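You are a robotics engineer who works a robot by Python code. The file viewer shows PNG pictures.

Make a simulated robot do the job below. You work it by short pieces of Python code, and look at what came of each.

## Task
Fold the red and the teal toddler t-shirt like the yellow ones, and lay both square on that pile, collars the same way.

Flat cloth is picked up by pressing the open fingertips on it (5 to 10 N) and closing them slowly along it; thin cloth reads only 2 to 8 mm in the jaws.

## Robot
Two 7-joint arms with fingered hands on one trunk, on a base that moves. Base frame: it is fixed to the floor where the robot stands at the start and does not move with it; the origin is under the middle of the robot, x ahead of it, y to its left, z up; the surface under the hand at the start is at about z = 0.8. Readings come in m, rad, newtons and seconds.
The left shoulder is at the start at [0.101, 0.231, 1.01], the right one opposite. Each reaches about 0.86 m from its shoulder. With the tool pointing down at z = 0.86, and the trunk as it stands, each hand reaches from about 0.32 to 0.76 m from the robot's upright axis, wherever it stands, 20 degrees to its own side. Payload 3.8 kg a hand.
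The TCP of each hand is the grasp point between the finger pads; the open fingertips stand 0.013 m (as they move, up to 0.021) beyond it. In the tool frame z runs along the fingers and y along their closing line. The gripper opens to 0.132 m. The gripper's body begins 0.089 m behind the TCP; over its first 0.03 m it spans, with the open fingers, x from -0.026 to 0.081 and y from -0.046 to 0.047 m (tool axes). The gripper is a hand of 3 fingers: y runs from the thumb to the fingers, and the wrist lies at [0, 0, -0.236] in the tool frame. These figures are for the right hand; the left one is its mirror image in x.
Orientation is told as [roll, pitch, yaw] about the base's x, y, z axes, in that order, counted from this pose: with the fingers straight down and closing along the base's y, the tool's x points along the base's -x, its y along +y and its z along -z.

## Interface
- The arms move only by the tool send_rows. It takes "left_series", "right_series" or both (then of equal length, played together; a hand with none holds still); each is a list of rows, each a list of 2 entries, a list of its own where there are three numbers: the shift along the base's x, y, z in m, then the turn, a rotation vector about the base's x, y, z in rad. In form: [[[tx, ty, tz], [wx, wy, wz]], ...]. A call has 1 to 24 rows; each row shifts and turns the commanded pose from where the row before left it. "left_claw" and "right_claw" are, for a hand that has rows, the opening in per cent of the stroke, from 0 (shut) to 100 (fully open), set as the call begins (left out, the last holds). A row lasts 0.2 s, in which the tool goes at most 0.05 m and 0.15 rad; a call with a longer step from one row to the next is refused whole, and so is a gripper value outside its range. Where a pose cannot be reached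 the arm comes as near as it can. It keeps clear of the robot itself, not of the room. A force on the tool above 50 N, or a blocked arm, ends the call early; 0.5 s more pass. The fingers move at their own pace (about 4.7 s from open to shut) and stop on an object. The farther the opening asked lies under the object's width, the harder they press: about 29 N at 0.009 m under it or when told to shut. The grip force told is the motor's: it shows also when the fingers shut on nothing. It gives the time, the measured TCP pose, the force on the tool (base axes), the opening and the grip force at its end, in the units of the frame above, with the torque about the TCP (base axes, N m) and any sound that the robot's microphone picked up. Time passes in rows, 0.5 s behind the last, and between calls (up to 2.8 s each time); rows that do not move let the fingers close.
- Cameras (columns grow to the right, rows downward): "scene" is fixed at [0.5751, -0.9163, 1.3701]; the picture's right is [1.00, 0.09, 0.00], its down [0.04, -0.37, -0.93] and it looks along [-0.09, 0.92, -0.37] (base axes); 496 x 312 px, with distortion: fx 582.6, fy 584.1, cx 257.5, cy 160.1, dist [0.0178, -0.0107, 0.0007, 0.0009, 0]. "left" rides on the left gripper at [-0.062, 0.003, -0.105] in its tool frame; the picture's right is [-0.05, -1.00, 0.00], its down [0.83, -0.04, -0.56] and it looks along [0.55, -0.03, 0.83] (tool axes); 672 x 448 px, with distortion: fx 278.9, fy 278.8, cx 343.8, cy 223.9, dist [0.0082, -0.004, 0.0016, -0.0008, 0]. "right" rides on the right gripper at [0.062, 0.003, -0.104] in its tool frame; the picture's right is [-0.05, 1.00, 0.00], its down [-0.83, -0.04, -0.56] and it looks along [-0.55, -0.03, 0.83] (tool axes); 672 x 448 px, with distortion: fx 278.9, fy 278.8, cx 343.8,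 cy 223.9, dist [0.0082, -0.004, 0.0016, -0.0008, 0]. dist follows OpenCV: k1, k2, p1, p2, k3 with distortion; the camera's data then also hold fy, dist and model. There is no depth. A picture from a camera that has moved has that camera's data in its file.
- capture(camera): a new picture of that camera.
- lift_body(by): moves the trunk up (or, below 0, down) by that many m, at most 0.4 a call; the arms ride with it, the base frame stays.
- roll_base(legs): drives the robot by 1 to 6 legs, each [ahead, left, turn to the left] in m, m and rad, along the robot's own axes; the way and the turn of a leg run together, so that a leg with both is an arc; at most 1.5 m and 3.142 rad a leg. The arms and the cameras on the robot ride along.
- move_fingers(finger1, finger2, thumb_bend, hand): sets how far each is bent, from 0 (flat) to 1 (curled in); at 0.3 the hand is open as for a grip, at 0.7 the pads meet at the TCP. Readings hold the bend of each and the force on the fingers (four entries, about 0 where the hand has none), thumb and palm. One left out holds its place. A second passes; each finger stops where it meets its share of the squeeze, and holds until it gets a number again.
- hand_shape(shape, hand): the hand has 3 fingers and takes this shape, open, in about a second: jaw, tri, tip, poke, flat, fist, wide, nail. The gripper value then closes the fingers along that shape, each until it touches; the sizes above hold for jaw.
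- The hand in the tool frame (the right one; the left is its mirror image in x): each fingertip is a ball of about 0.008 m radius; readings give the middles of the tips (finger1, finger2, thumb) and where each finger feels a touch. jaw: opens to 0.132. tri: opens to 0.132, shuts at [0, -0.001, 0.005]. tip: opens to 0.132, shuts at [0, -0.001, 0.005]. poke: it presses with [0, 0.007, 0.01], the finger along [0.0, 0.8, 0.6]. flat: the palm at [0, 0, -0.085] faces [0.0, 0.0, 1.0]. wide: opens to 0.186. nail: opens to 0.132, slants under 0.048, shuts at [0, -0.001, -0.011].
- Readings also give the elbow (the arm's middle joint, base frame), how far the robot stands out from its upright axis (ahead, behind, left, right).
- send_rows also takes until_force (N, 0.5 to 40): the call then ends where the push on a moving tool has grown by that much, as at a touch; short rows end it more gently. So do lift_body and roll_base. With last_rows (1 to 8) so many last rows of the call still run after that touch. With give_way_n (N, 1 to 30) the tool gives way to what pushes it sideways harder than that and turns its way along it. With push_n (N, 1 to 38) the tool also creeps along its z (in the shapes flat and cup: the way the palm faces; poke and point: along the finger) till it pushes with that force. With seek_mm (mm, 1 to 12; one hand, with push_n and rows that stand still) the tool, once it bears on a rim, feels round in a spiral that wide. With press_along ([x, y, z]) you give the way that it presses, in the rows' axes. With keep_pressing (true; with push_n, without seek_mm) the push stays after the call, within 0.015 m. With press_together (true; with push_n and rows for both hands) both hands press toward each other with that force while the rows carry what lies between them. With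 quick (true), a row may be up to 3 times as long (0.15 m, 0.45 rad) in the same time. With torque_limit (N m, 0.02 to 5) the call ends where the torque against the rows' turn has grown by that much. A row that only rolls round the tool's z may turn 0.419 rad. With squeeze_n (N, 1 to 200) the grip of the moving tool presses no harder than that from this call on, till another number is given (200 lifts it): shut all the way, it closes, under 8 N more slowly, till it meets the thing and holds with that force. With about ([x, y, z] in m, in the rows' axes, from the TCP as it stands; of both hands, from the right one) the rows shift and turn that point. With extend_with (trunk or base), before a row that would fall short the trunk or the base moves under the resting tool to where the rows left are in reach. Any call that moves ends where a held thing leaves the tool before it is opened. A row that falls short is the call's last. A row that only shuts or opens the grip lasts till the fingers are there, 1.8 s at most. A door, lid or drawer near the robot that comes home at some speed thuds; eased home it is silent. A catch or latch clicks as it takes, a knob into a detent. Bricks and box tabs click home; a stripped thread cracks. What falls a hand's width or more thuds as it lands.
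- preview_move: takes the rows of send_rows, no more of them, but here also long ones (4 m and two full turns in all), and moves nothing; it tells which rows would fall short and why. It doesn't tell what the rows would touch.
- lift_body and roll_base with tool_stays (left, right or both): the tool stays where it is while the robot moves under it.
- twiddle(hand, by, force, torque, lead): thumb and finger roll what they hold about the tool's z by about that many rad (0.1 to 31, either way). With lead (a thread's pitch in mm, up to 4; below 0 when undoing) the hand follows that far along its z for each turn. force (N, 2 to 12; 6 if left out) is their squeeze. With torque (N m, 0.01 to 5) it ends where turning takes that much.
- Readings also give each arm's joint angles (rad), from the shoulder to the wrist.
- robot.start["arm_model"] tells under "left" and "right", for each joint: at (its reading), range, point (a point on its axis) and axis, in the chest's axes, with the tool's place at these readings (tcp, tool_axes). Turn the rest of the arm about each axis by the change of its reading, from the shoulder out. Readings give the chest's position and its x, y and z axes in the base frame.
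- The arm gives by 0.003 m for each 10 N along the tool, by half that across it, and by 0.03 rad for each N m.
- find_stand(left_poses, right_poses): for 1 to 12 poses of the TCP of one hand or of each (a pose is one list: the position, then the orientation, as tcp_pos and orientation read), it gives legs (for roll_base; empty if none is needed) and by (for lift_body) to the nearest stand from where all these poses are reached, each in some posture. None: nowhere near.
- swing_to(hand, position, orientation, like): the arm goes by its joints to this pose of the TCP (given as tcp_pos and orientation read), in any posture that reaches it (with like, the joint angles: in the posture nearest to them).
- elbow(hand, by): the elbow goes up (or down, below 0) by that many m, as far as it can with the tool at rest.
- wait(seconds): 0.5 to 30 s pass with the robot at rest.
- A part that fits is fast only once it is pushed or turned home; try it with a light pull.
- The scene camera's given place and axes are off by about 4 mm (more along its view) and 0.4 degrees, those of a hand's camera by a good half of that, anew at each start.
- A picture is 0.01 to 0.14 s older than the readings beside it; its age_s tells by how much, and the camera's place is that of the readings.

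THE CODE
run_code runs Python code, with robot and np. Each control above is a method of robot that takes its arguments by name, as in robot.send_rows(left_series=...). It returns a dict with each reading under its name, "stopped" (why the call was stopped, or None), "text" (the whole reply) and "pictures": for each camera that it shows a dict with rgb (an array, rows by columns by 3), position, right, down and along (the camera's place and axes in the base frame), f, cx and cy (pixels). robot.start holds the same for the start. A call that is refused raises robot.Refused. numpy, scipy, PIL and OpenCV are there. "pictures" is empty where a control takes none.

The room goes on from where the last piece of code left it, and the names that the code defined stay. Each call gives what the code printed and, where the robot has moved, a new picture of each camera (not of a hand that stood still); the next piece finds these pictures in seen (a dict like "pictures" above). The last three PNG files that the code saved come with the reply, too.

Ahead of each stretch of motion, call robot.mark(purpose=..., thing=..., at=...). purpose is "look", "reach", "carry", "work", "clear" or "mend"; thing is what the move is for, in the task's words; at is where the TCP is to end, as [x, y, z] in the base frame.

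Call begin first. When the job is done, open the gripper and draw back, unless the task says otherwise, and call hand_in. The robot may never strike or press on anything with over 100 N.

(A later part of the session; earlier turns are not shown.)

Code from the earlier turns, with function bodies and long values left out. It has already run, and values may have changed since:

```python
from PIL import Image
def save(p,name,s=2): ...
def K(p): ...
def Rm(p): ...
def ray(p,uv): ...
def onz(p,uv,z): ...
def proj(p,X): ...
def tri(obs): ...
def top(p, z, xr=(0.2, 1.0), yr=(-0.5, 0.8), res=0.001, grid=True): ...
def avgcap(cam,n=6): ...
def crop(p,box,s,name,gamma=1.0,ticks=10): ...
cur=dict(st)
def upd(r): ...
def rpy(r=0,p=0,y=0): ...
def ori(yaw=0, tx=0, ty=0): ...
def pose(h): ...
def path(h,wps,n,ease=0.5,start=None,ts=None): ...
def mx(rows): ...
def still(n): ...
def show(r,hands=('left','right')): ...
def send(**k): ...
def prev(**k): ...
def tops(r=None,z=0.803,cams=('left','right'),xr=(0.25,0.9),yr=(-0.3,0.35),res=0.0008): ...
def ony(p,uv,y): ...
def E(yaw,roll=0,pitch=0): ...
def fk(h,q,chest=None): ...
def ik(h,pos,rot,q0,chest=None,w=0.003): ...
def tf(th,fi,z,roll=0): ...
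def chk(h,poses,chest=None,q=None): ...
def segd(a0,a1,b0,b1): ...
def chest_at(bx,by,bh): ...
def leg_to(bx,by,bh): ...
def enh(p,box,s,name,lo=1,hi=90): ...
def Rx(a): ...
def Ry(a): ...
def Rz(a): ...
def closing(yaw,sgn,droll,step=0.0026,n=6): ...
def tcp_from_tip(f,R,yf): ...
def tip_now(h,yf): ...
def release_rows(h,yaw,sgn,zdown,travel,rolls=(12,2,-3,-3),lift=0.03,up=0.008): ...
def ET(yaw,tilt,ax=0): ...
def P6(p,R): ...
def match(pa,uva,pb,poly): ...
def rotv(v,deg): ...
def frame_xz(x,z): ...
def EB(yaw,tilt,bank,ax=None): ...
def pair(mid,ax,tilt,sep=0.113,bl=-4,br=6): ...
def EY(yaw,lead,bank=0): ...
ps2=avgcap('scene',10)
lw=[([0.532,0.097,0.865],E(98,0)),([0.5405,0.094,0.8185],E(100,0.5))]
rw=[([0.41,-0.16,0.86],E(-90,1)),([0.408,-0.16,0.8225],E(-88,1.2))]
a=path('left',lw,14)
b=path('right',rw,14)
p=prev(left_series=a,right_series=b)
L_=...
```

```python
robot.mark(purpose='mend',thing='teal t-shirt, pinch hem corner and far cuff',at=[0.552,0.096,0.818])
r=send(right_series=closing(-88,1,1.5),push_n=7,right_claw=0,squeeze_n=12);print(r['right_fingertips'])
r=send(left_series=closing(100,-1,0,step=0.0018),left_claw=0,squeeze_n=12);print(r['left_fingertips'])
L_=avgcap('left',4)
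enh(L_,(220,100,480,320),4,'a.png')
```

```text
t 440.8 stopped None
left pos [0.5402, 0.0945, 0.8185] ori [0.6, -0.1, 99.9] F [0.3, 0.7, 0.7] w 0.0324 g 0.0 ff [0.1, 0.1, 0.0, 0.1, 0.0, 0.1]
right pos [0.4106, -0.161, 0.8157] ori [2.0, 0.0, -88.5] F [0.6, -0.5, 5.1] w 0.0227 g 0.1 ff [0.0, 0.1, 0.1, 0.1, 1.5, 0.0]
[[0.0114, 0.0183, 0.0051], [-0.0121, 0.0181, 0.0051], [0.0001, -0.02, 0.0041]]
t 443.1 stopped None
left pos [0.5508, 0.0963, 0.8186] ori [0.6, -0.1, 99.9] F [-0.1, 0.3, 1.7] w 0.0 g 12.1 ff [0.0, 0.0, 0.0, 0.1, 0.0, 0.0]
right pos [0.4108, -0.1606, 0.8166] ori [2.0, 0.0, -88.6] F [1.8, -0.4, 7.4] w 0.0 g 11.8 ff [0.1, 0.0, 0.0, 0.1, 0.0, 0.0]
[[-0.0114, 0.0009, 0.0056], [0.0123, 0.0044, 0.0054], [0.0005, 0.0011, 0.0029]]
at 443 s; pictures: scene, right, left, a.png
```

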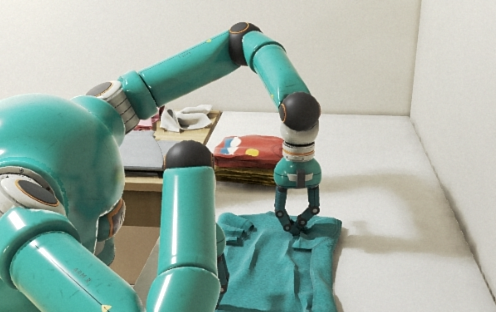

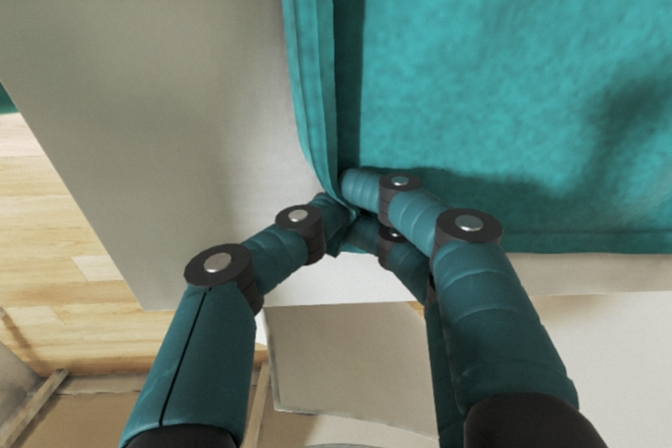

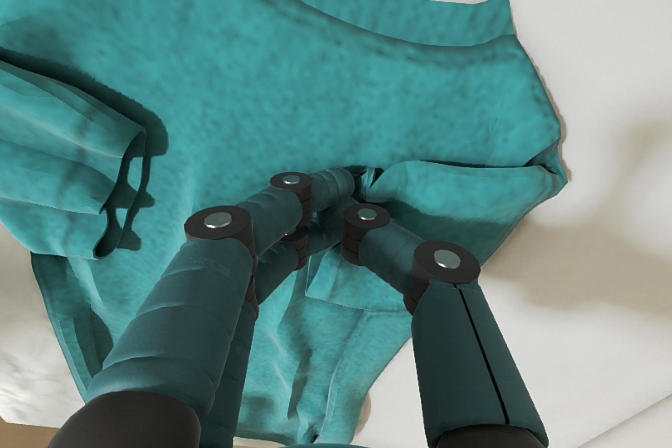

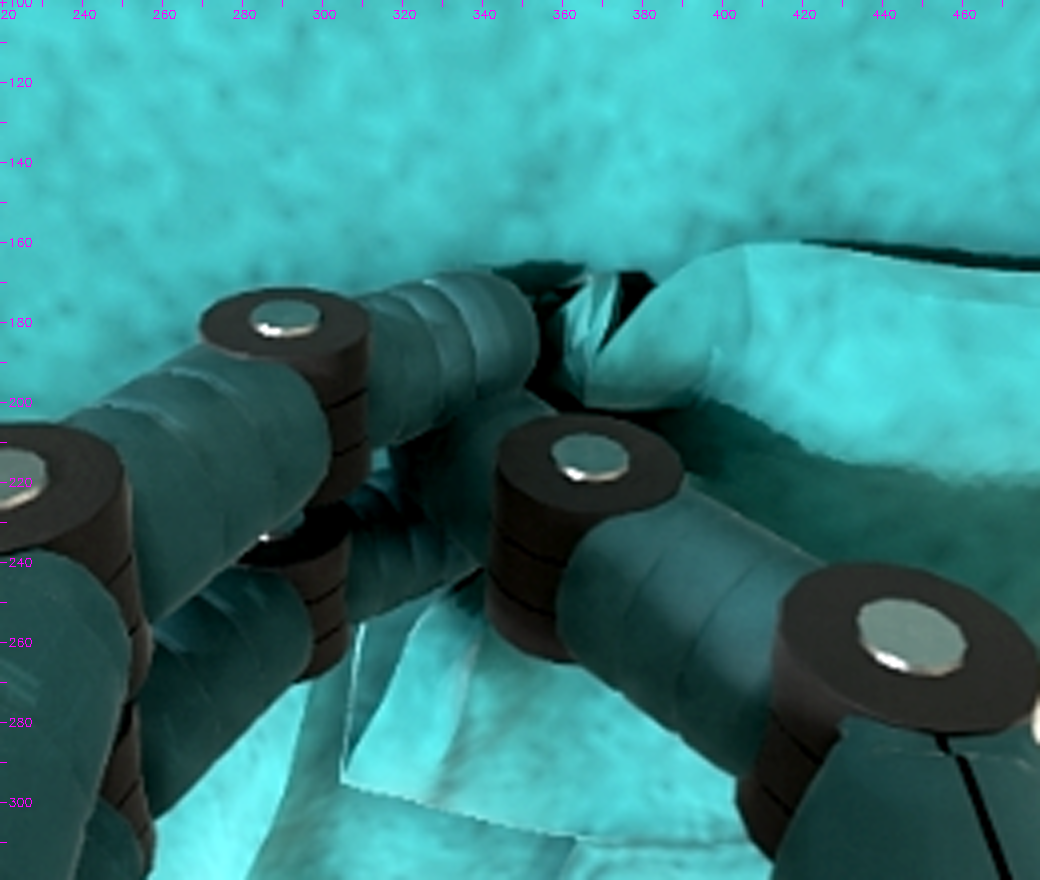

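```python
print(cur['right_fingertips'])
lw=[([0.556,0.105,0.855],E(88,-3)),([0.58,0.135,0.868],E(40,-20)),([0.592,0.128,0.852],E(2,-33))]
chk('left',lw)
a=path('left',lw,18,ease=0.3)
print(mx(a));p=prev(left_series=a)
if 'every row' in p['text'] and mx(a)[1]<0.15:
    robot.mark(purpose='mend',thing='teal t-shirt, far sleeve',at=[0.592,0.105,0.822])
    r=send(left_series=a,left_claw=35,squeeze_n=200)
    L_=avgcap('left',6)
    enh(L_,(230,60,470,300),4,'a.png')
    Image.fromarray(top(L_,0.818,(0.48,0.68),(0.0,0.2),0.00025)).save('b.png')
```

```text
[[0.0116, 0.0054, 0.0054], [-0.0123, 0.0062, 0.0051], [0.0005, -0.0063, 0.005]]
left [0.556 0.105 0.855] q [ 2.54  1.03 -1.72  1.84 -1.22  1.35  1.18] err 0.0000 sw 0.422 elbow [0.41 0.37 1.14]
left [0.58  0.135 0.868] q [ 2.42  1.31 -1.62  1.99 -1.33  1.12  0.26] err 0.0001 sw 0.388 elbow [0.37 0.45 1.11]
left [0.592 0.128 0.852] q [ 2.12  1.32 -1.4   1.77 -1.    1.09 -0.76] err 0.0001 sw 0.438 elbow [0.37 0.47 1.06]
(np.float64(0.0161), np.float64(0.117))
every row is in reach
left fingertips at the last pose, as now bent (base frame): [[0.605, 0.126, 0.847], [0.58, 0.128, 0.845], [0.593, 0.127, 0.848]]
t 447.3 stopped None
left pos [0.5922, 0.1285, 0.8516] ori [-33.3, 0.2, 2.0] F [0.3, 0.5, 0.6] w 0.045 g 0.0 ff [0.0, 0.1, 0.1, 0.0, 0.0, 0.1]
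right pos [0.4107, -0.1606, 0.8165] ori [2.0, 0.0, -88.6] F [1.3, -0.4, 7.3] w 0.0 g 11.9 ff [0.0, 0.0, 0.0, 0.0, 0.1, 0.0]
at 447 s; pictures: scene, left, a.png, b.png
```

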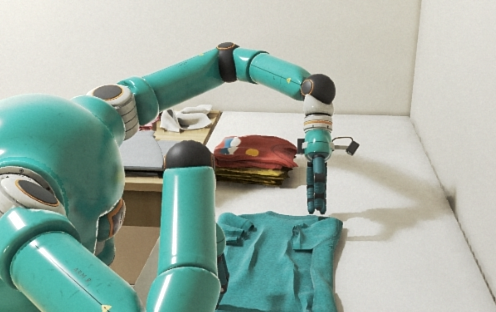

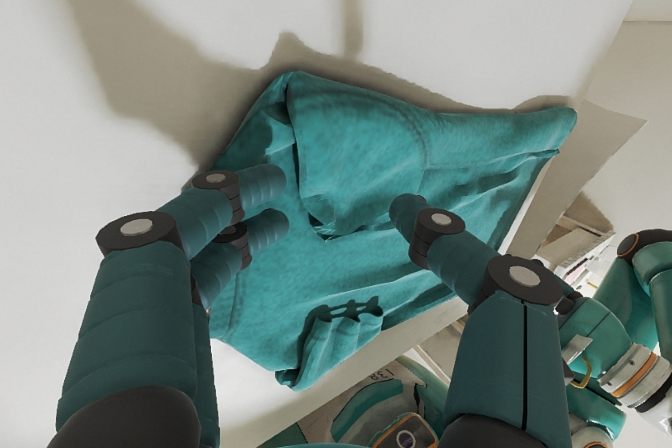

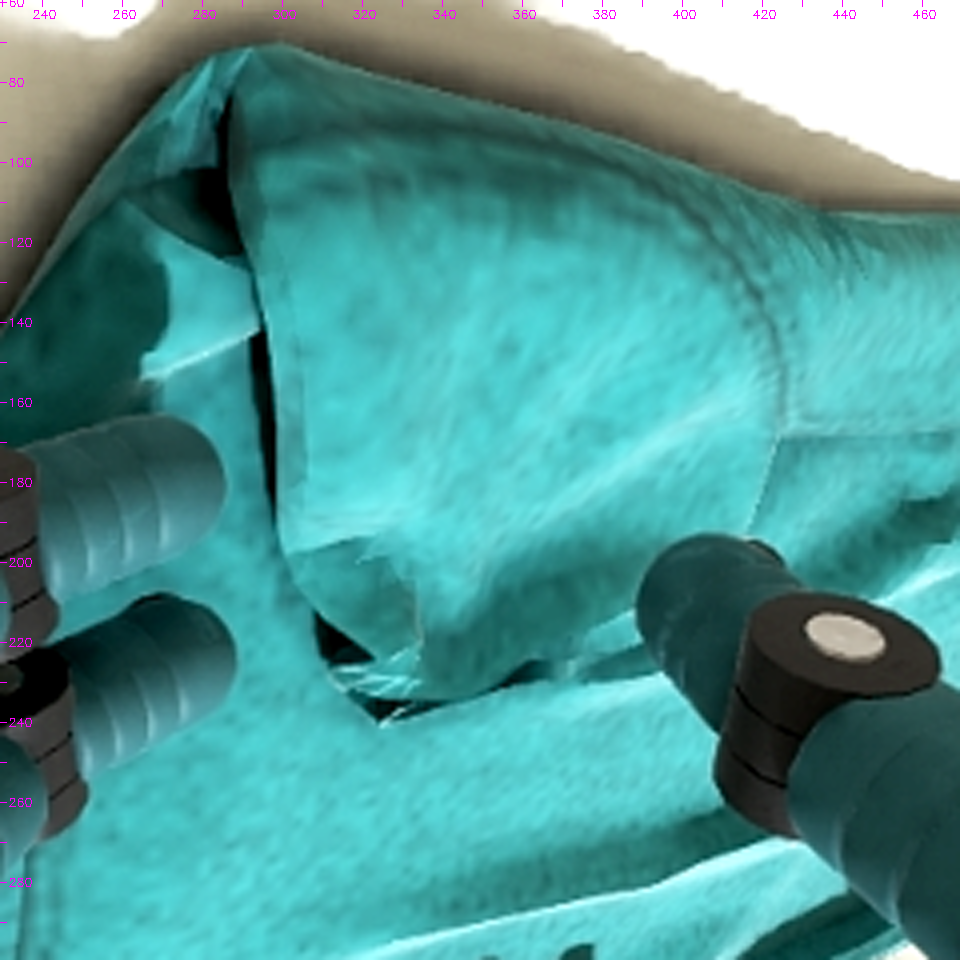

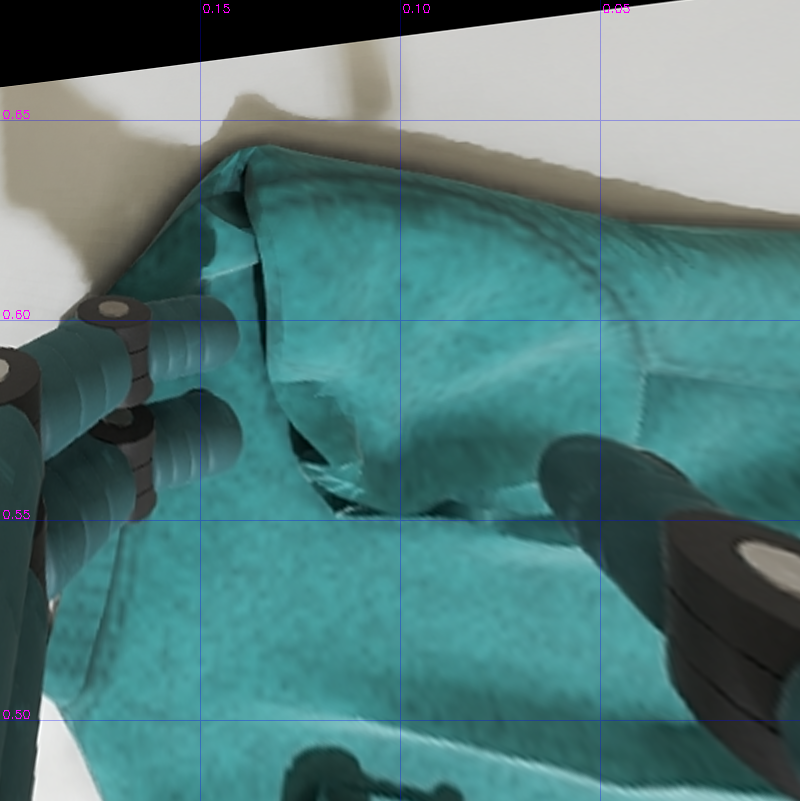

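```python
a=path('left',[([0.591,0.127,0.8326],E(2,-33))],3)+[[[0,-0.0052,0],[0,0,0]]]*5
r=send(left_series=a)
L_=avgcap('left',6)
enh(L_,(200,60,470,320),4,'a.png')
```

```text
t 449.2 stopped None
left pos [0.5912, 0.1008, 0.8329] ori [-32.7, -0.2, 2.1] F [0.4, 0.7, 0.5] w 0.045 g 0.0 ff [0.0, 0.1, 0.0, 0.1, 0.0, 0.0]
right pos [0.4107, -0.1606, 0.8166] ori [2.0, 0.0, -88.6] F [1.4, -0.4, 7.3] w 0.0 g 12.0 ff [0.0, 0.0, 0.1, 0.0, 0.0, 0.0]
at 449 s; pictures: scene, left, a.png
```

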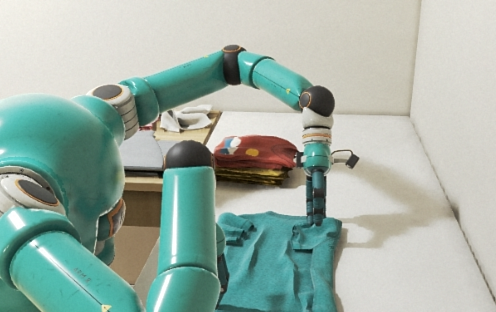

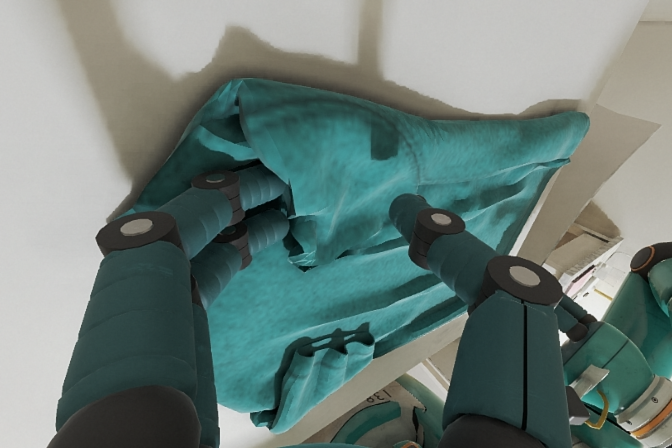

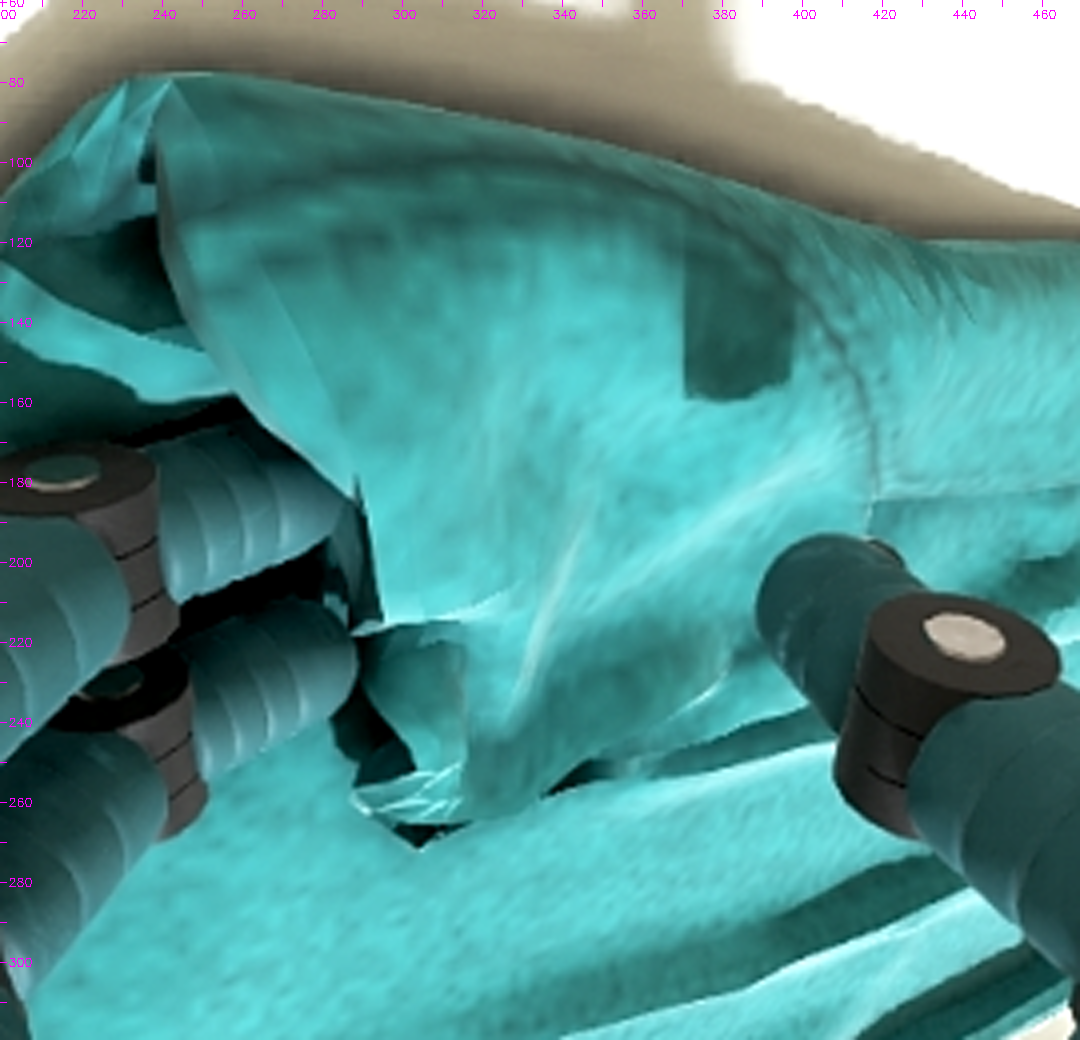

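```python
import linecache, inspect
ps=avgcap('scene',4); pl=avgcap('left',4); pr=avgcap('right',4)
crop(ps,(0,60,496,312),2.4,'s.png',ticks=20)
crop(pl,(0,0,672,448),1.7,'l.png',ticks=20)
crop(pr,(0,0,672,448),1.7,'r.png',ticks=20)
print({k:v for k,v in cur.items() if k!='text'})
```

```text
'right_orientation': [0.035, 0.0, -1.546], 'right_wrist_force': [1.4, -0.4, 7.3], 'right_moment': [0.08, -0.03, -0.01], 'right_width': 0.0, 'right_grip_force': 12.0, 'right_shape': 'jaw', 'right_bend': [0.7, 0.71, 0.7], 'right_finger forces': [0.0, 0.0, 0.1, 0.0, 0.0, 0.0], 'right_fingertips': [[0.0116, 0.0054, 0.0054], [-0.0123, 0.0062, 0.0051], [0.0005, -0.0063, 0.005]], 'right_joint angles': [1.545, 1.148, -0.543, 2.513, 1.737, -1.953, 1.7], 'right_elbow': [0.4197, -0.436, 0.937], 'trunk travel left (down, up)': [-0.291, 0.191], 'robot x, y, heading': [0.0573, -0.0038, 0.049], 'stands out': [0.62, 0.29, 0.51, 0.53], 'chest position': [0.1168, 0.002, 0.9933], 'chest axes': [[0.8373, 0.0411, -0.5452], [-0.0492, 0.9988, -0.0001], [0.5445, 0.0269, 0.8383]], 'pictures': {'scene': {'position': array([ 0.5751, -0.9163,  1.3701]), 'right': array([0.9955, 0.0943, 0.    ]), 'down': array([ 0.0352, -0.3714, -0.9278]), 'along': array([-0.0875,  0.9237, -0.3731]), 'f': 582.6, 'cx': 257.5, 'cy': 160.1, 'fy': 584.1, 'dist': array([ 0.0178, -0.0107,  0.0007,  0.0009,  0.    ]), 'model': 'radial', 'age_s': 0.039, 'rgb': array([[[243, 240, 234],
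        [241, 240, 232],
        [244, 243, 236],
        ...,
        [224, 221, 215],
        [224, 222, 215],
        [224, 221, 214]],

       [[240, 237, 232],
        [240, 239, 231],
        [244, 243, 236],
        ...,
        [226, 224, 218],
        [225, 224, 217],
        [226, 223, 216]],

       [[241, 238, 232],
        [241, 238, 231],
        [244, 242, 236],
        ...,
        [227, 224, 217],
        [225, 221, 214],
        [226, 220, 215]],

       ...,

       [[ 63, 110,  90],
        [ 59, 107,  88],
        [ 59, 105,  87],
        ...,
        [175, 170, 156],
        [168, 164, 148],
        [163, 158, 142]],

       [[ 57, 104,  85],
        [ 59, 106,  88],
        [ 60, 105,  88],
        ...,
        [172, 168, 152],
        [167, 161, 146],
        [163, 155, 139]],

       [[ 56, 104,  84],
        [ 56, 103,  84],
        [ 57, 103,  85],
        ...,
        [170, 164, 148],
        [167, 160, 145],
        [158, 150, 135]]], shape=(312, 496, 3), dtype=uint8)}, 'right': {'position': array([ 0.4425, -0.0801,  1.1069]), 'right': array([0.0533, 0.9986, 0.0043]), 'down': array([ 0.8295, -0.0467,  0.5567]), 'along': array([ 0.556 , -0.0261, -0.8307]), 'f': 278.9, 'cx': 343.8, 'cy': 223.9, 'fy': 278.8, 'dist': array([ 0.0082, -0.004 ,  0.0016, -0.0008,  0.    ]), 'model': 'radial', 'age_s': 0.02, 'rgb': array([[[150, 141, 118],
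        [151, 143, 120],
        [150, 142, 119],
        ...,
        [235, 236, 233],
        [235, 236, 233],
        [237, 237, 234]],

       [[149, 141, 118],
        [150, 141, 119],
        [150, 142, 118],
        ...,
        [237, 238, 235],
        [236, 237, 234],
        [236, 237, 235]],

       [[150, 141, 119],
        [152, 143, 121],
        [150, 141, 119],
        ...,
        [236, 237, 234],
        [235, 236, 234],
        [234, 237, 234]],

       ...,

       [[213, 211, 206],
        [212, 211, 204],
        [212, 211, 204],
        ...,
        [170, 162, 141],
        [168, 160, 139],
        [170, 161, 140]],

       [[213, 212, 205],
        [212, 211, 204],
        [213, 212, 206],
        ...,
        [171, 163, 144],
        [171, 163, 143],
        [171, 161, 141]],

       [[214, 212, 207],
        [213, 212, 206],
        [213, 213, 207],
        ...,
        [173, 164, 147],
        [175, 165, 146],
        [172, 163, 143]]], shape=(448, 672, 3), dtype=uint8)}, 'left': {'position': array([0.5893, 0.3071, 1.1025]), 'right': array([ 0.0517, -0.9987, -0.0016]), 'down': array([-0.8295, -0.0438,  0.5567]), 'along': array([-0.5561, -0.0274, -0.8307]), 'f': 278.9, 'cx': 343.8, 'cy': 223.9, 'fy': 278.8, 'dist': array([ 0.0082, -0.004 ,  0.0016, -0.0008,  0.    ]), 'model': 'radial', 'age_s': 0.053, 'rgb': array([[[199, 199, 194],
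        [199, 198, 195],
        [199, 199, 194],
        ...,
        [180,  89,  72],
        [179,  89,  71],
        [175,  86,  68]],

       [[199, 198, 194],
        [198, 198, 195],
        [198, 198, 194],
        ...,
        [180,  90,  74],
        [183,  92,  75],
        [182,  92,  74]],

       [[199, 199, 195],
        [199, 199, 195],
        [199, 198, 194],
        ...,
        [175,  85,  68],
        [178,  87,  70],
        [180,  89,  72]],

       ...,

       [[207, 206, 201],
        [207, 206, 202],
        [207, 206, 201],
        ...,
        [202, 210, 203],
        [209, 213, 208],
        [209, 211, 207]],

       [[208, 208, 201],
        [208, 207, 202],
        [208, 207, 203],
        ...,
        [133, 150, 140],
        [202, 213, 206],
        [199, 207, 200]],

       [[208, 208, 202],
        [208, 208, 203],
        [207, 207, 203],
        ...,
        [ 90, 117, 104],
        [109, 129, 119],
        [157, 171, 163]]], shape=(448, 672, 3), dtype=uint8)}}, 'arm_model': {'left': {'at': [2.71102, 1.44164, -1.73782, 1.54235, -1.11561, 1.79594, -0.91996], 'range': [[-1.15192, 2.96706], [-0.40143, 2.56563], [-2.56563, 2.56563], [0.03491, 2.51327], [-2.86234, 2.86234], [-2.00713, 2.00713], [-3.00197, 3.00197]], 'point': [[0.02, 0.1739, 0.0], [0.0285, 0.2314, 0.0372], [0.0453, 0.3046, 0.0981], [0.1001, 0.4573, 0.2578], [0.1552, 0.424, 0.3338], [0.2625, 0.3045, 0.457], [0.2924, 0.3045, 0.4108]], 'axis': [[0.0, -0.9553, -0.2955], [-0.9087, -0.1234, 0.3988], [-0.1737, -0.757, -0.6299], [0.833, 0.2283, -0.504], [-0.5301, 0.5905, -0.6086], [0.5087, 0.7957, 0.3289], [-0.543, 0.0, 0.8397]], 'slides': [False, False, False, False, False, False, False], 'tcp': [0.3908, 0.3045, 0.2585], 'tool_axes': [[-0.8397, -0.0002, -0.543], [-0.0001, 1.0, -0.0001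], [0.543, 0.0, -0.8397]]}, 'right': {'at': [2.64557, 0.99292, -1.50954, 1.54025, 2.09701, -1.72997, -0.43424], 'range': [[-1.15192, 2.96706], [-0.40143, 2.56563], [-2.56563, 2.56563], [0.03491, 2.51327], [-2.86234, 2.86234], [-2.00713, 2.00713], [-3.00197, 3.00197]], 'point': [[0.02, -0.1739, 0.0], [0.0297, -0.2316, 0.0366], [0.0651, -0.2713, 0.1174], [0.1551, -0.337, 0.3159], [0.1906, -0.2647, 0.3747], [0.2433, -0.0836, 0.448], [0.2734, -0.0835, 0.4019]], 'axis': [[0.0, -0.9553, 0.2955], [0.8795, -0.1406, -0.4547], [0.3662, -0.4103, 0.8352], [-0.8965, 0.0852, 0.4349], [0.2607, 0.895, 0.362], [0.7602, -0.4214, 0.4945], [0.5463, 0.0025, -0.8376]], 'slides': [False, False, False, False, False, False, False], 'tcp': [0.3724, -0.083, 0.25], 'tool_axes': [[-0.8376, 0.0007, -0.5463], [-0.0008, 1.0, 0.0025], [0.5463, 0.0025, -0.8376]]}}, "left joints allow a turn about the tool's z of": [2.443, -4.363], "right joints allow a turn about the tool's z of": [1.222, 0.0], 'left_mean force': [-0.27, 0.27, 2.5], 'right_mean force': [1.77, -0.37, 7.2], 'left hand out of reach, approached as far as the arm can': 'row 1 (row 1: joint 4 at its end (1 is at the shoulder); short by 0.005 m and 0.07 rad)', 'right_touch': [None, None, [-0.0015, -0.0224, 0.0139]], 'left_touch': [[-0.0129, 0.0366, 0.0134], None, None], 'stopped in row 3 (right hand)': 'the held thing left the tool; the commanded pose is now the measured one', 'stopped in row 5 (left hand)': "the force on the tool changed by as much as was asked; the commanded pose now lies on the row's line, as far along as the tool got", 'stopped in row 8 (left hand)': "the force on the tool changed by as much as was asked; the commanded pose now lies on the row's line, as far along as the tool got", 'stopped in row 8 (right hand)': "the force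 on the tool changed by as much as was asked; the commanded pose now lies on the row's line, as far along as the tool got", 'stopped in row 6 (left hand)': "the force on the tool changed by as much as was asked; the commanded pose now lies on the row's line, as far along as the tool got", 'left_still pressing with': 4.5, 'right hand out of reach, approached as far as the arm can': 'row 1 (row 1: joint 4, 6 at its end (1 is at the shoulder); short by 0.002 m and 0.017 rad)'}
at 449 s; pictures: s.png, l.png, r.png
```

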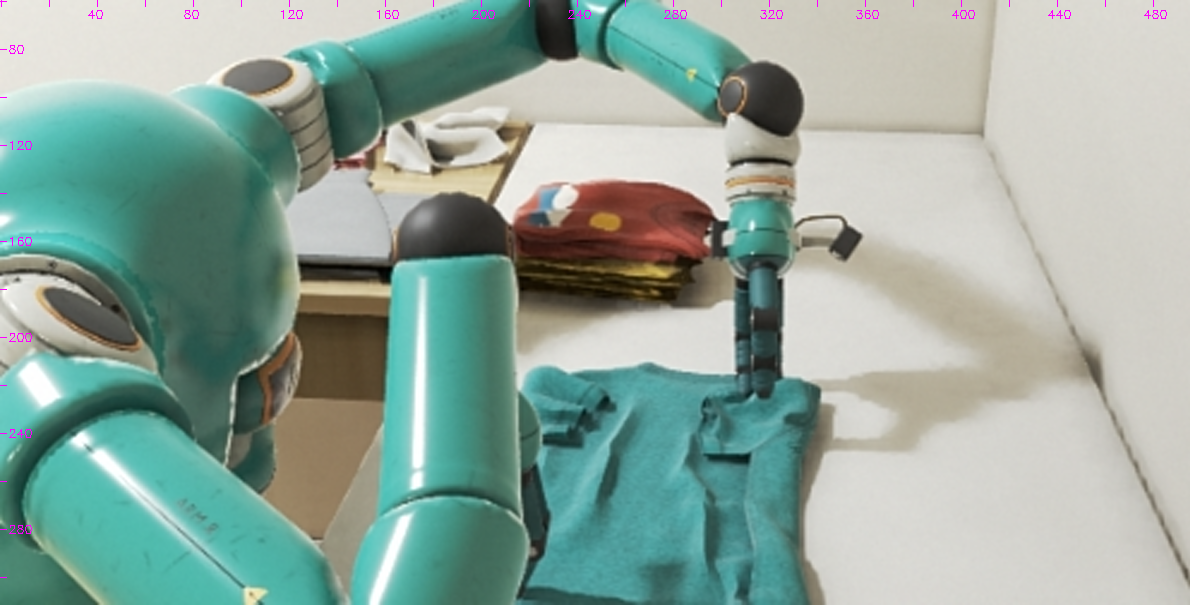

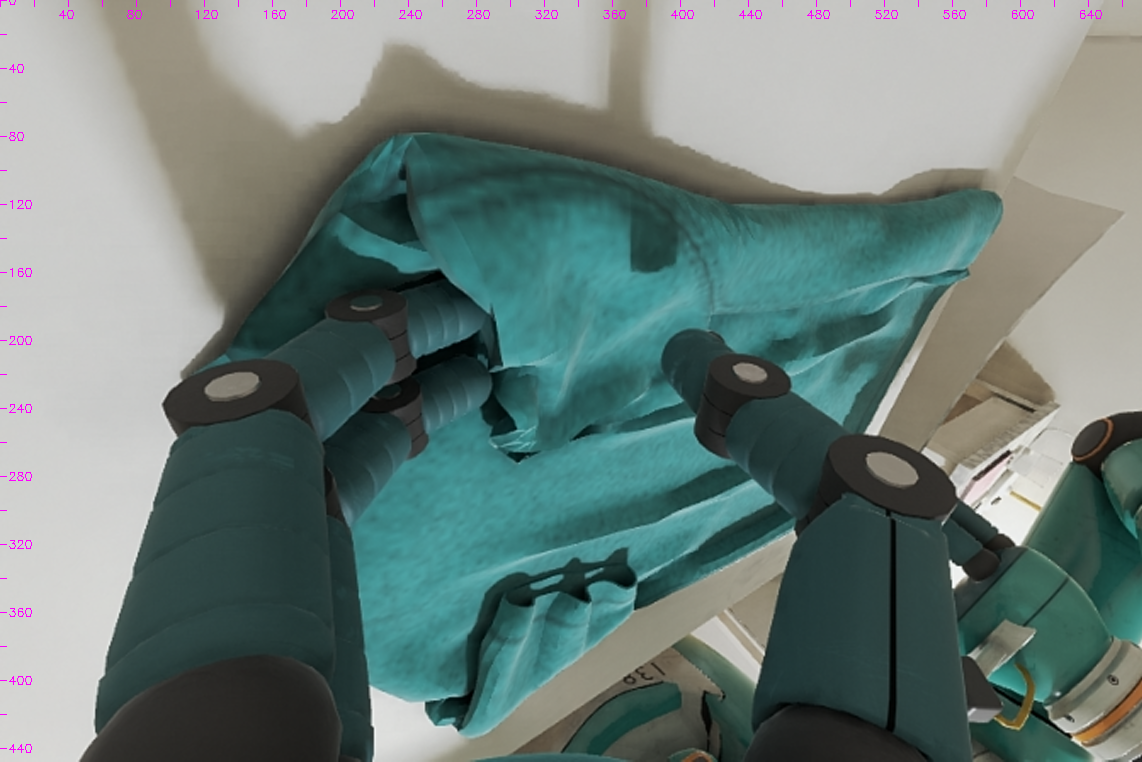

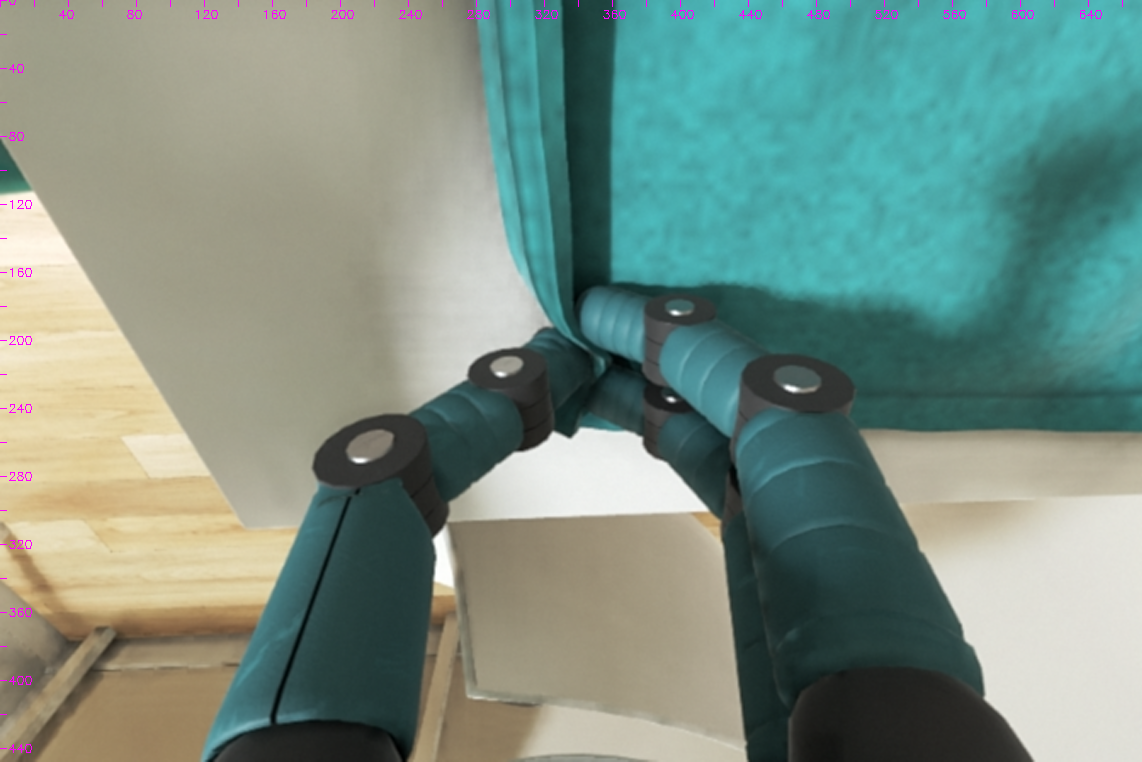

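```python
ks=sorted([k for k in linecache.cache if k.startswith('code') and k[4:].isdigit()],key=lambda s:int(s[4:]))
print(ks[-10:])
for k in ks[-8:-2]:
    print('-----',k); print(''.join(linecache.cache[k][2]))
show(cur); print(cur['left_fingertips'],cur['left_joint angles'],cur['left_elbow'])
Image.fromarray(top(pl,0.812,(0.35,0.7),(-0.22,0.25),0.0005)).save('tl.png')
crop(ps,(200,170,360,290),7,'s.png',ticks=10)
```

```text
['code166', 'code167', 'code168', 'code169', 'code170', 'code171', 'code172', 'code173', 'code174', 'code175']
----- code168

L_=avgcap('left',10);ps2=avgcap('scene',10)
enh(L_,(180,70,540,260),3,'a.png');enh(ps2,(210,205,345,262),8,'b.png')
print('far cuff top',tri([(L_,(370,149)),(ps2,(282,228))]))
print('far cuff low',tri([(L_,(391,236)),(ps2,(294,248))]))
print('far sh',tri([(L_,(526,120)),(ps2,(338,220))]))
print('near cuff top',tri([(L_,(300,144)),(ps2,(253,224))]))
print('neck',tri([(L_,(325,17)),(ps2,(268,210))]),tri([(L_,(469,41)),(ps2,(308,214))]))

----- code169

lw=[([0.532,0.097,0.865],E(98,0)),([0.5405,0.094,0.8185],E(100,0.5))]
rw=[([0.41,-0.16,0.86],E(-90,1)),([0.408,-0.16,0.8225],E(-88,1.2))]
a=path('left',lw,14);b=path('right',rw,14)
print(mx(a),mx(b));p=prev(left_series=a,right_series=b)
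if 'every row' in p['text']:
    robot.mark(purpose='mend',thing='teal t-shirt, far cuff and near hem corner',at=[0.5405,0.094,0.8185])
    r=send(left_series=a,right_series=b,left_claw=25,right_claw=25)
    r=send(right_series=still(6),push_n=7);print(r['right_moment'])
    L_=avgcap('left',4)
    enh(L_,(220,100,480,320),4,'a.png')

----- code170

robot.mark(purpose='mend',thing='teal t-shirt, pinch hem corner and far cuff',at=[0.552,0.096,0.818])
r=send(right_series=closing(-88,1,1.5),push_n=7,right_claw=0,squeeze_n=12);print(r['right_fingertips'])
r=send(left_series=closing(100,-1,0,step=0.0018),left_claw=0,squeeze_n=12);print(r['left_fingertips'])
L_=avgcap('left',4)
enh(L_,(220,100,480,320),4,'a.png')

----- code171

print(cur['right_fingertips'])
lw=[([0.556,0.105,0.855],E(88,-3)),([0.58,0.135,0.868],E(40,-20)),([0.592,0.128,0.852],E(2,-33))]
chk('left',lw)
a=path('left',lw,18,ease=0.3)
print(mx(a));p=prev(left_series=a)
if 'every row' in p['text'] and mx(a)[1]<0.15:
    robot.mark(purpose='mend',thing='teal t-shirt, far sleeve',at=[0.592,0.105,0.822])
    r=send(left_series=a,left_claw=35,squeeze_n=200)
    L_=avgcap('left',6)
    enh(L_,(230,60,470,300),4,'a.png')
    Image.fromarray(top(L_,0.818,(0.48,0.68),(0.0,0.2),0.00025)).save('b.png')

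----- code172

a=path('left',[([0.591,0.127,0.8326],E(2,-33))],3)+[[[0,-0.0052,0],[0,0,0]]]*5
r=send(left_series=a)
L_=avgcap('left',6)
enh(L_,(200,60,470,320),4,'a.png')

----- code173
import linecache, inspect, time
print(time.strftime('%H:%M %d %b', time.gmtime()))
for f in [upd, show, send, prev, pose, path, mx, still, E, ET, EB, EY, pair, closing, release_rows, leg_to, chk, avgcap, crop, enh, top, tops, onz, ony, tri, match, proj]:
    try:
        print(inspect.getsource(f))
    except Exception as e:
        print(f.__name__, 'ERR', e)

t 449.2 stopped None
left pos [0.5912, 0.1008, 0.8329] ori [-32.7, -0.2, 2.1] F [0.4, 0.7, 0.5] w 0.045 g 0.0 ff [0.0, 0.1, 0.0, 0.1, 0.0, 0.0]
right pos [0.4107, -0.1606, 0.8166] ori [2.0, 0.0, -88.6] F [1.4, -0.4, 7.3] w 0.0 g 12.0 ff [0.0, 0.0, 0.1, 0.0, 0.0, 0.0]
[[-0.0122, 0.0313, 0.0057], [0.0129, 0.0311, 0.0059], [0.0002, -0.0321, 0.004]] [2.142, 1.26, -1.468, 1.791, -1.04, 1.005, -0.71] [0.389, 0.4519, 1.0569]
at 449 s; pictures: tl.png, s.png
```

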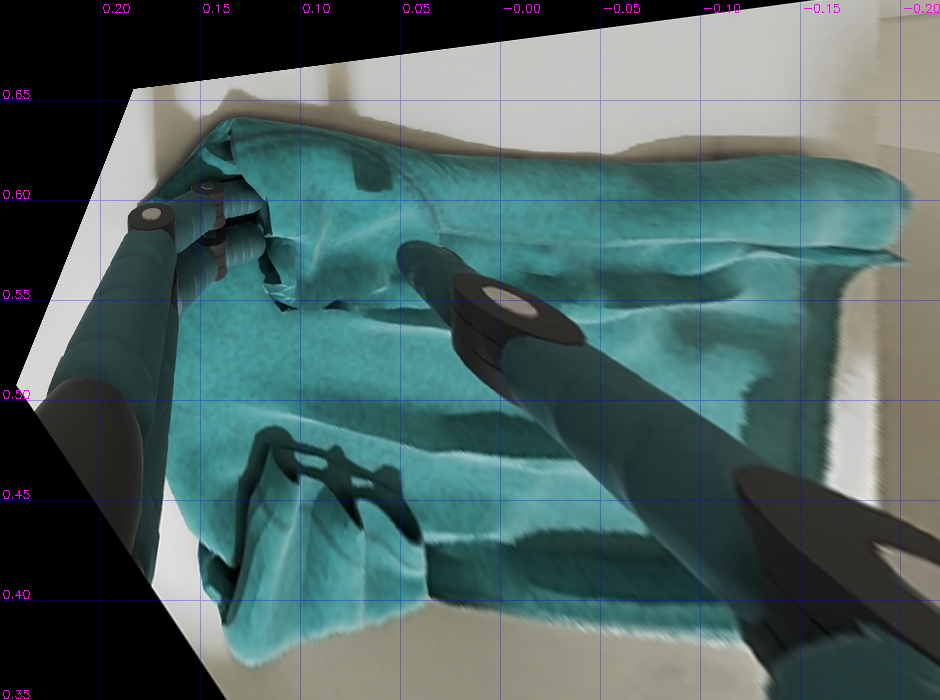

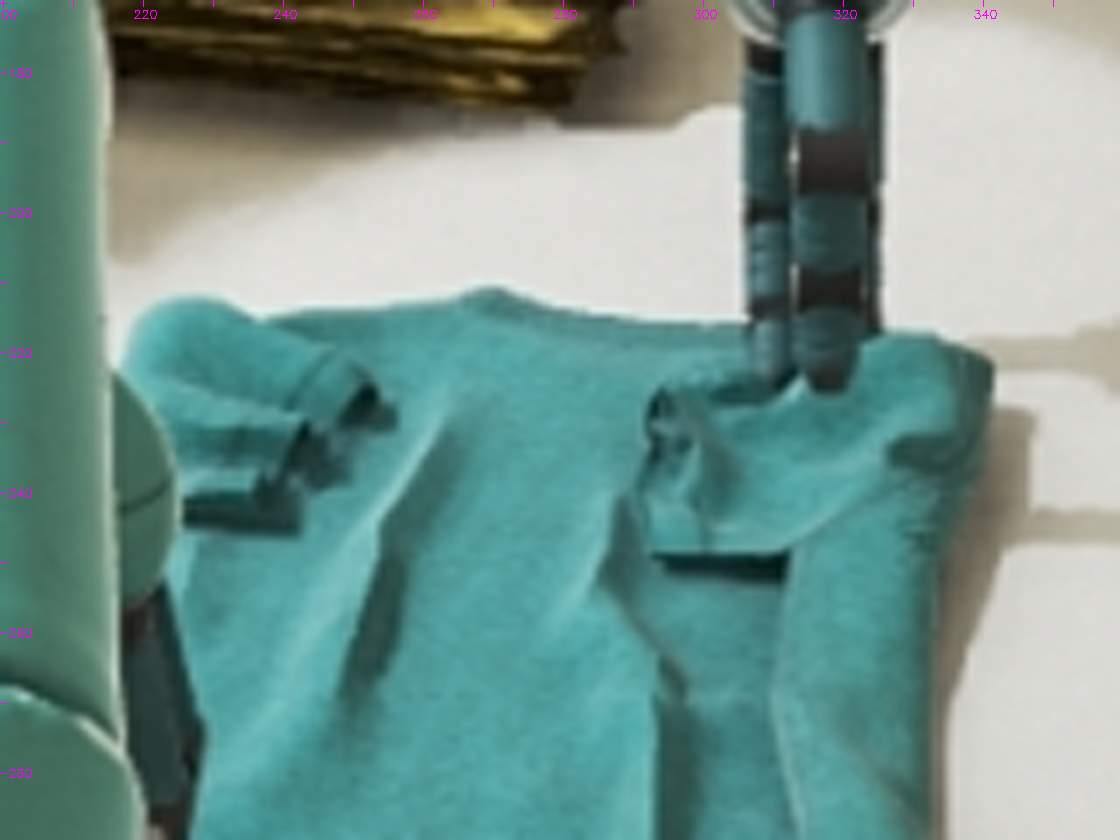

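```python
robot.mark(purpose='mend',thing='teal t-shirt, pinch far sleeve',at=[0.591,0.094,0.8205])
a=[[[0,-0.0022,-0.0008],[0,0,0]]]*2+[[[0,-0.0005,-0.0018],[0,0,0]]]*6+still(2)
r=send(left_series=a,left_claw=0,squeeze_n=12)
print(r['left_fingertips'],r.get('left_touch'))
L_=avgcap('left',6);ps2=avgcap('scene',6)
enh(L_,(200,60,470,320),4,'a.png');enh(ps2,(240,190,360,270),8,'b.png')
```

```text
t 451.9 stopped None
left pos [0.5908, 0.0929, 0.8206] ori [-32.7, -0.2, 2.1] F [0.2, 0.5, 0.7] w 0.0 g 11.8 ff [0.0, 0.1, 0.0, 0.0, 0.0, 0.1]
right pos [0.4107, -0.1606, 0.8165] ori [2.0, 0.0, -88.6] F [1.3, -0.3, 7.3] w 0.0 g 12.0 ff [0.0, 0.0, 0.1, 0.1, 0.1, 0.0]
[[-0.0123, 0.0058, 0.0061], [0.012, 0.0056, 0.007], [-0.0002, -0.0062, 0.0048]] None
at 452 s; pictures: scene, left, a.png, b.png
```

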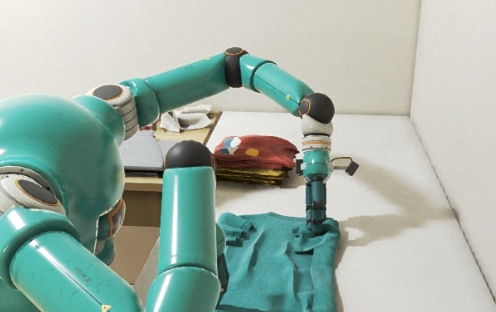

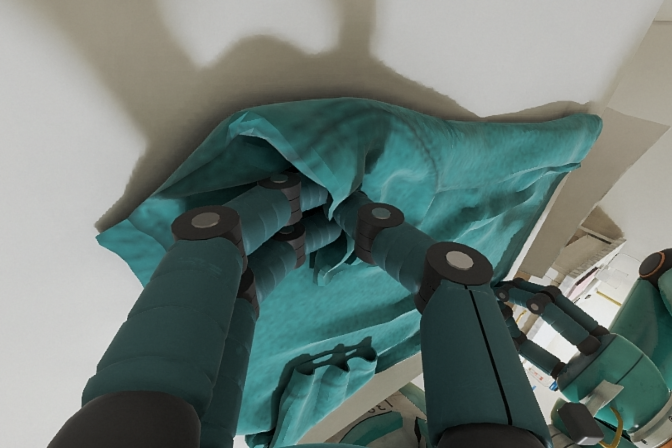

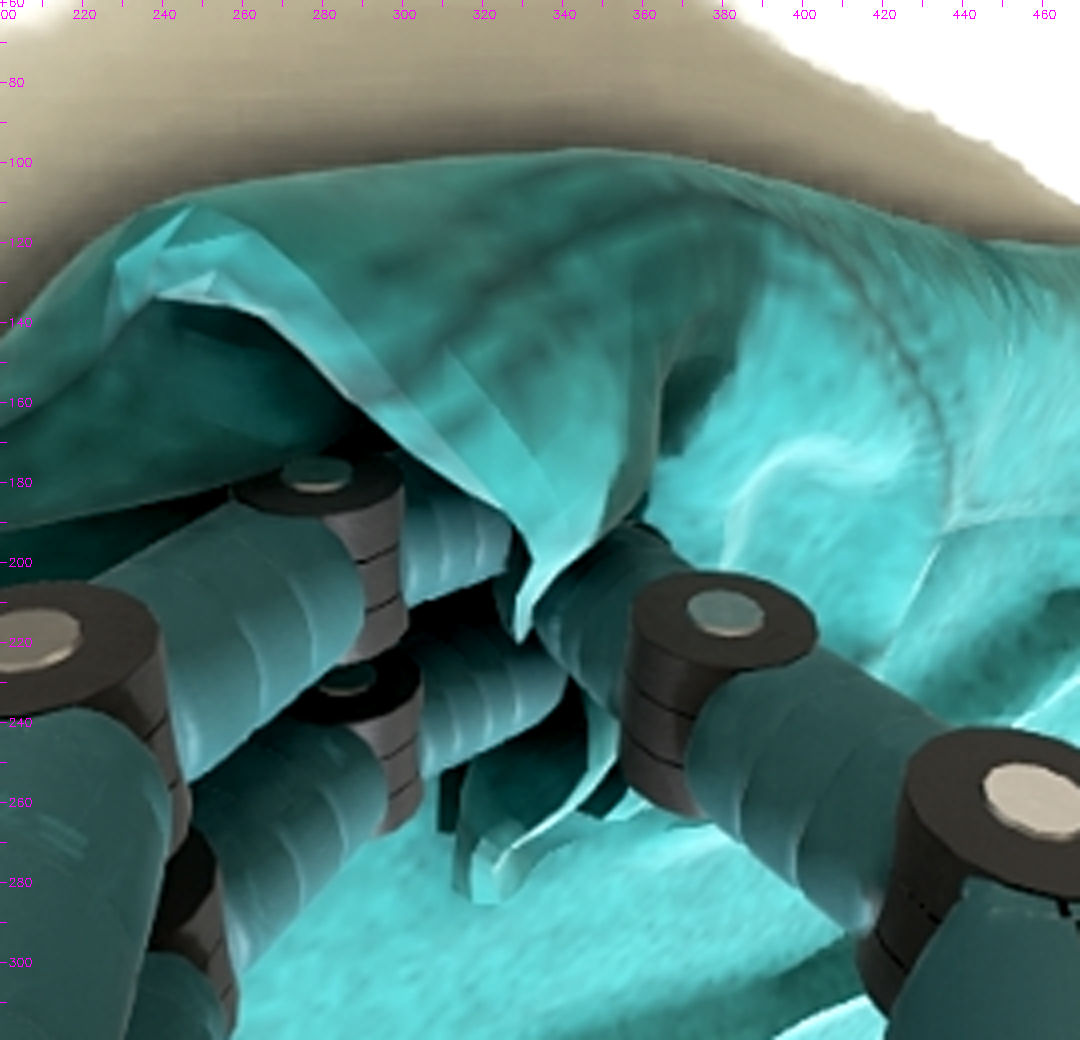

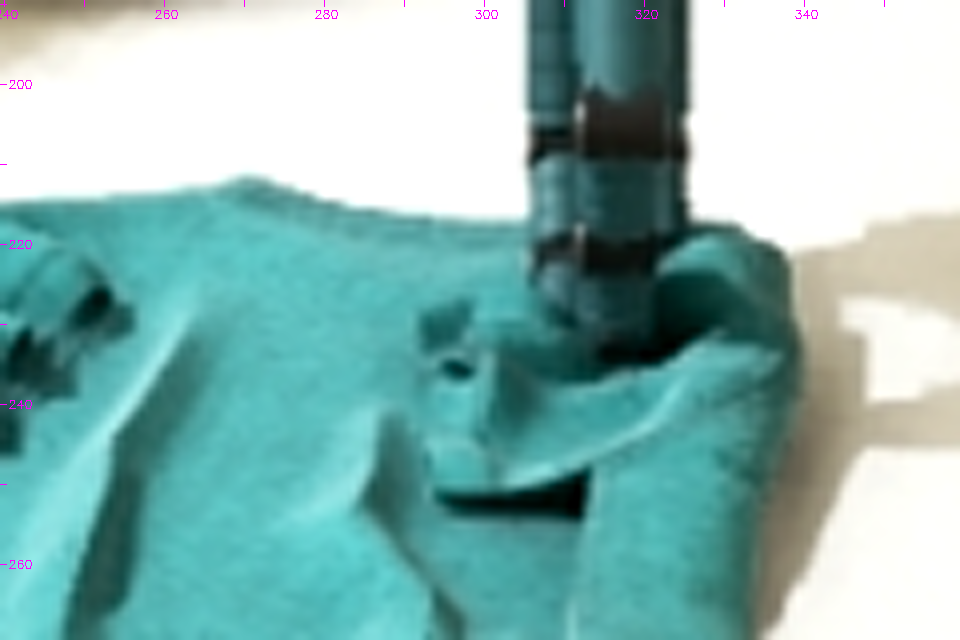

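```python
robot.mark(purpose='work',thing='teal t-shirt, fold far shoulder in',at=[0.548,0.106,0.829])
a=path('left',[([0.574,0.101,0.836],E(2,-31)),([0.549,0.106,0.831],E(2,-28))],8)
r=send(left_series=a)
print(r['left_fingertips'],r.get('left_touch'))
L_=avgcap('left',6);ps2=avgcap('scene',6)
enh(L_,(80,30,620,330),2.2,'a.png');enh(ps2,(210,190,360,312),7,'b.png')
Image.fromarray(top(L_,0.812,(0.35,0.7),(-0.22,0.25),0.0005)).save('tl.png')
```

```text
t 454.2 stopped None
left pos [0.5496, 0.1062, 0.8302] ori [-28.0, 0.1, 2.1] F [0.2, 0.6, 0.3] w 0.0 g 11.7 ff [0.0, 0.1, 0.0, 0.0, 0.1, 0.0]
right pos [0.4108, -0.1607, 0.8165] ori [2.0, 0.0, -88.6] F [1.1, -0.1, 8.1] w 0.0 g 12.4 ff [0.0, 0.0, 0.0, 0.0, 0.0, 0.0]
[[-0.0123, 0.0058, 0.0061], [0.012, 0.0056, 0.007], [-0.0002, -0.0062, 0.0048]] None
at 454 s; pictures: scene, left, a.png, b.png, tl.png
```

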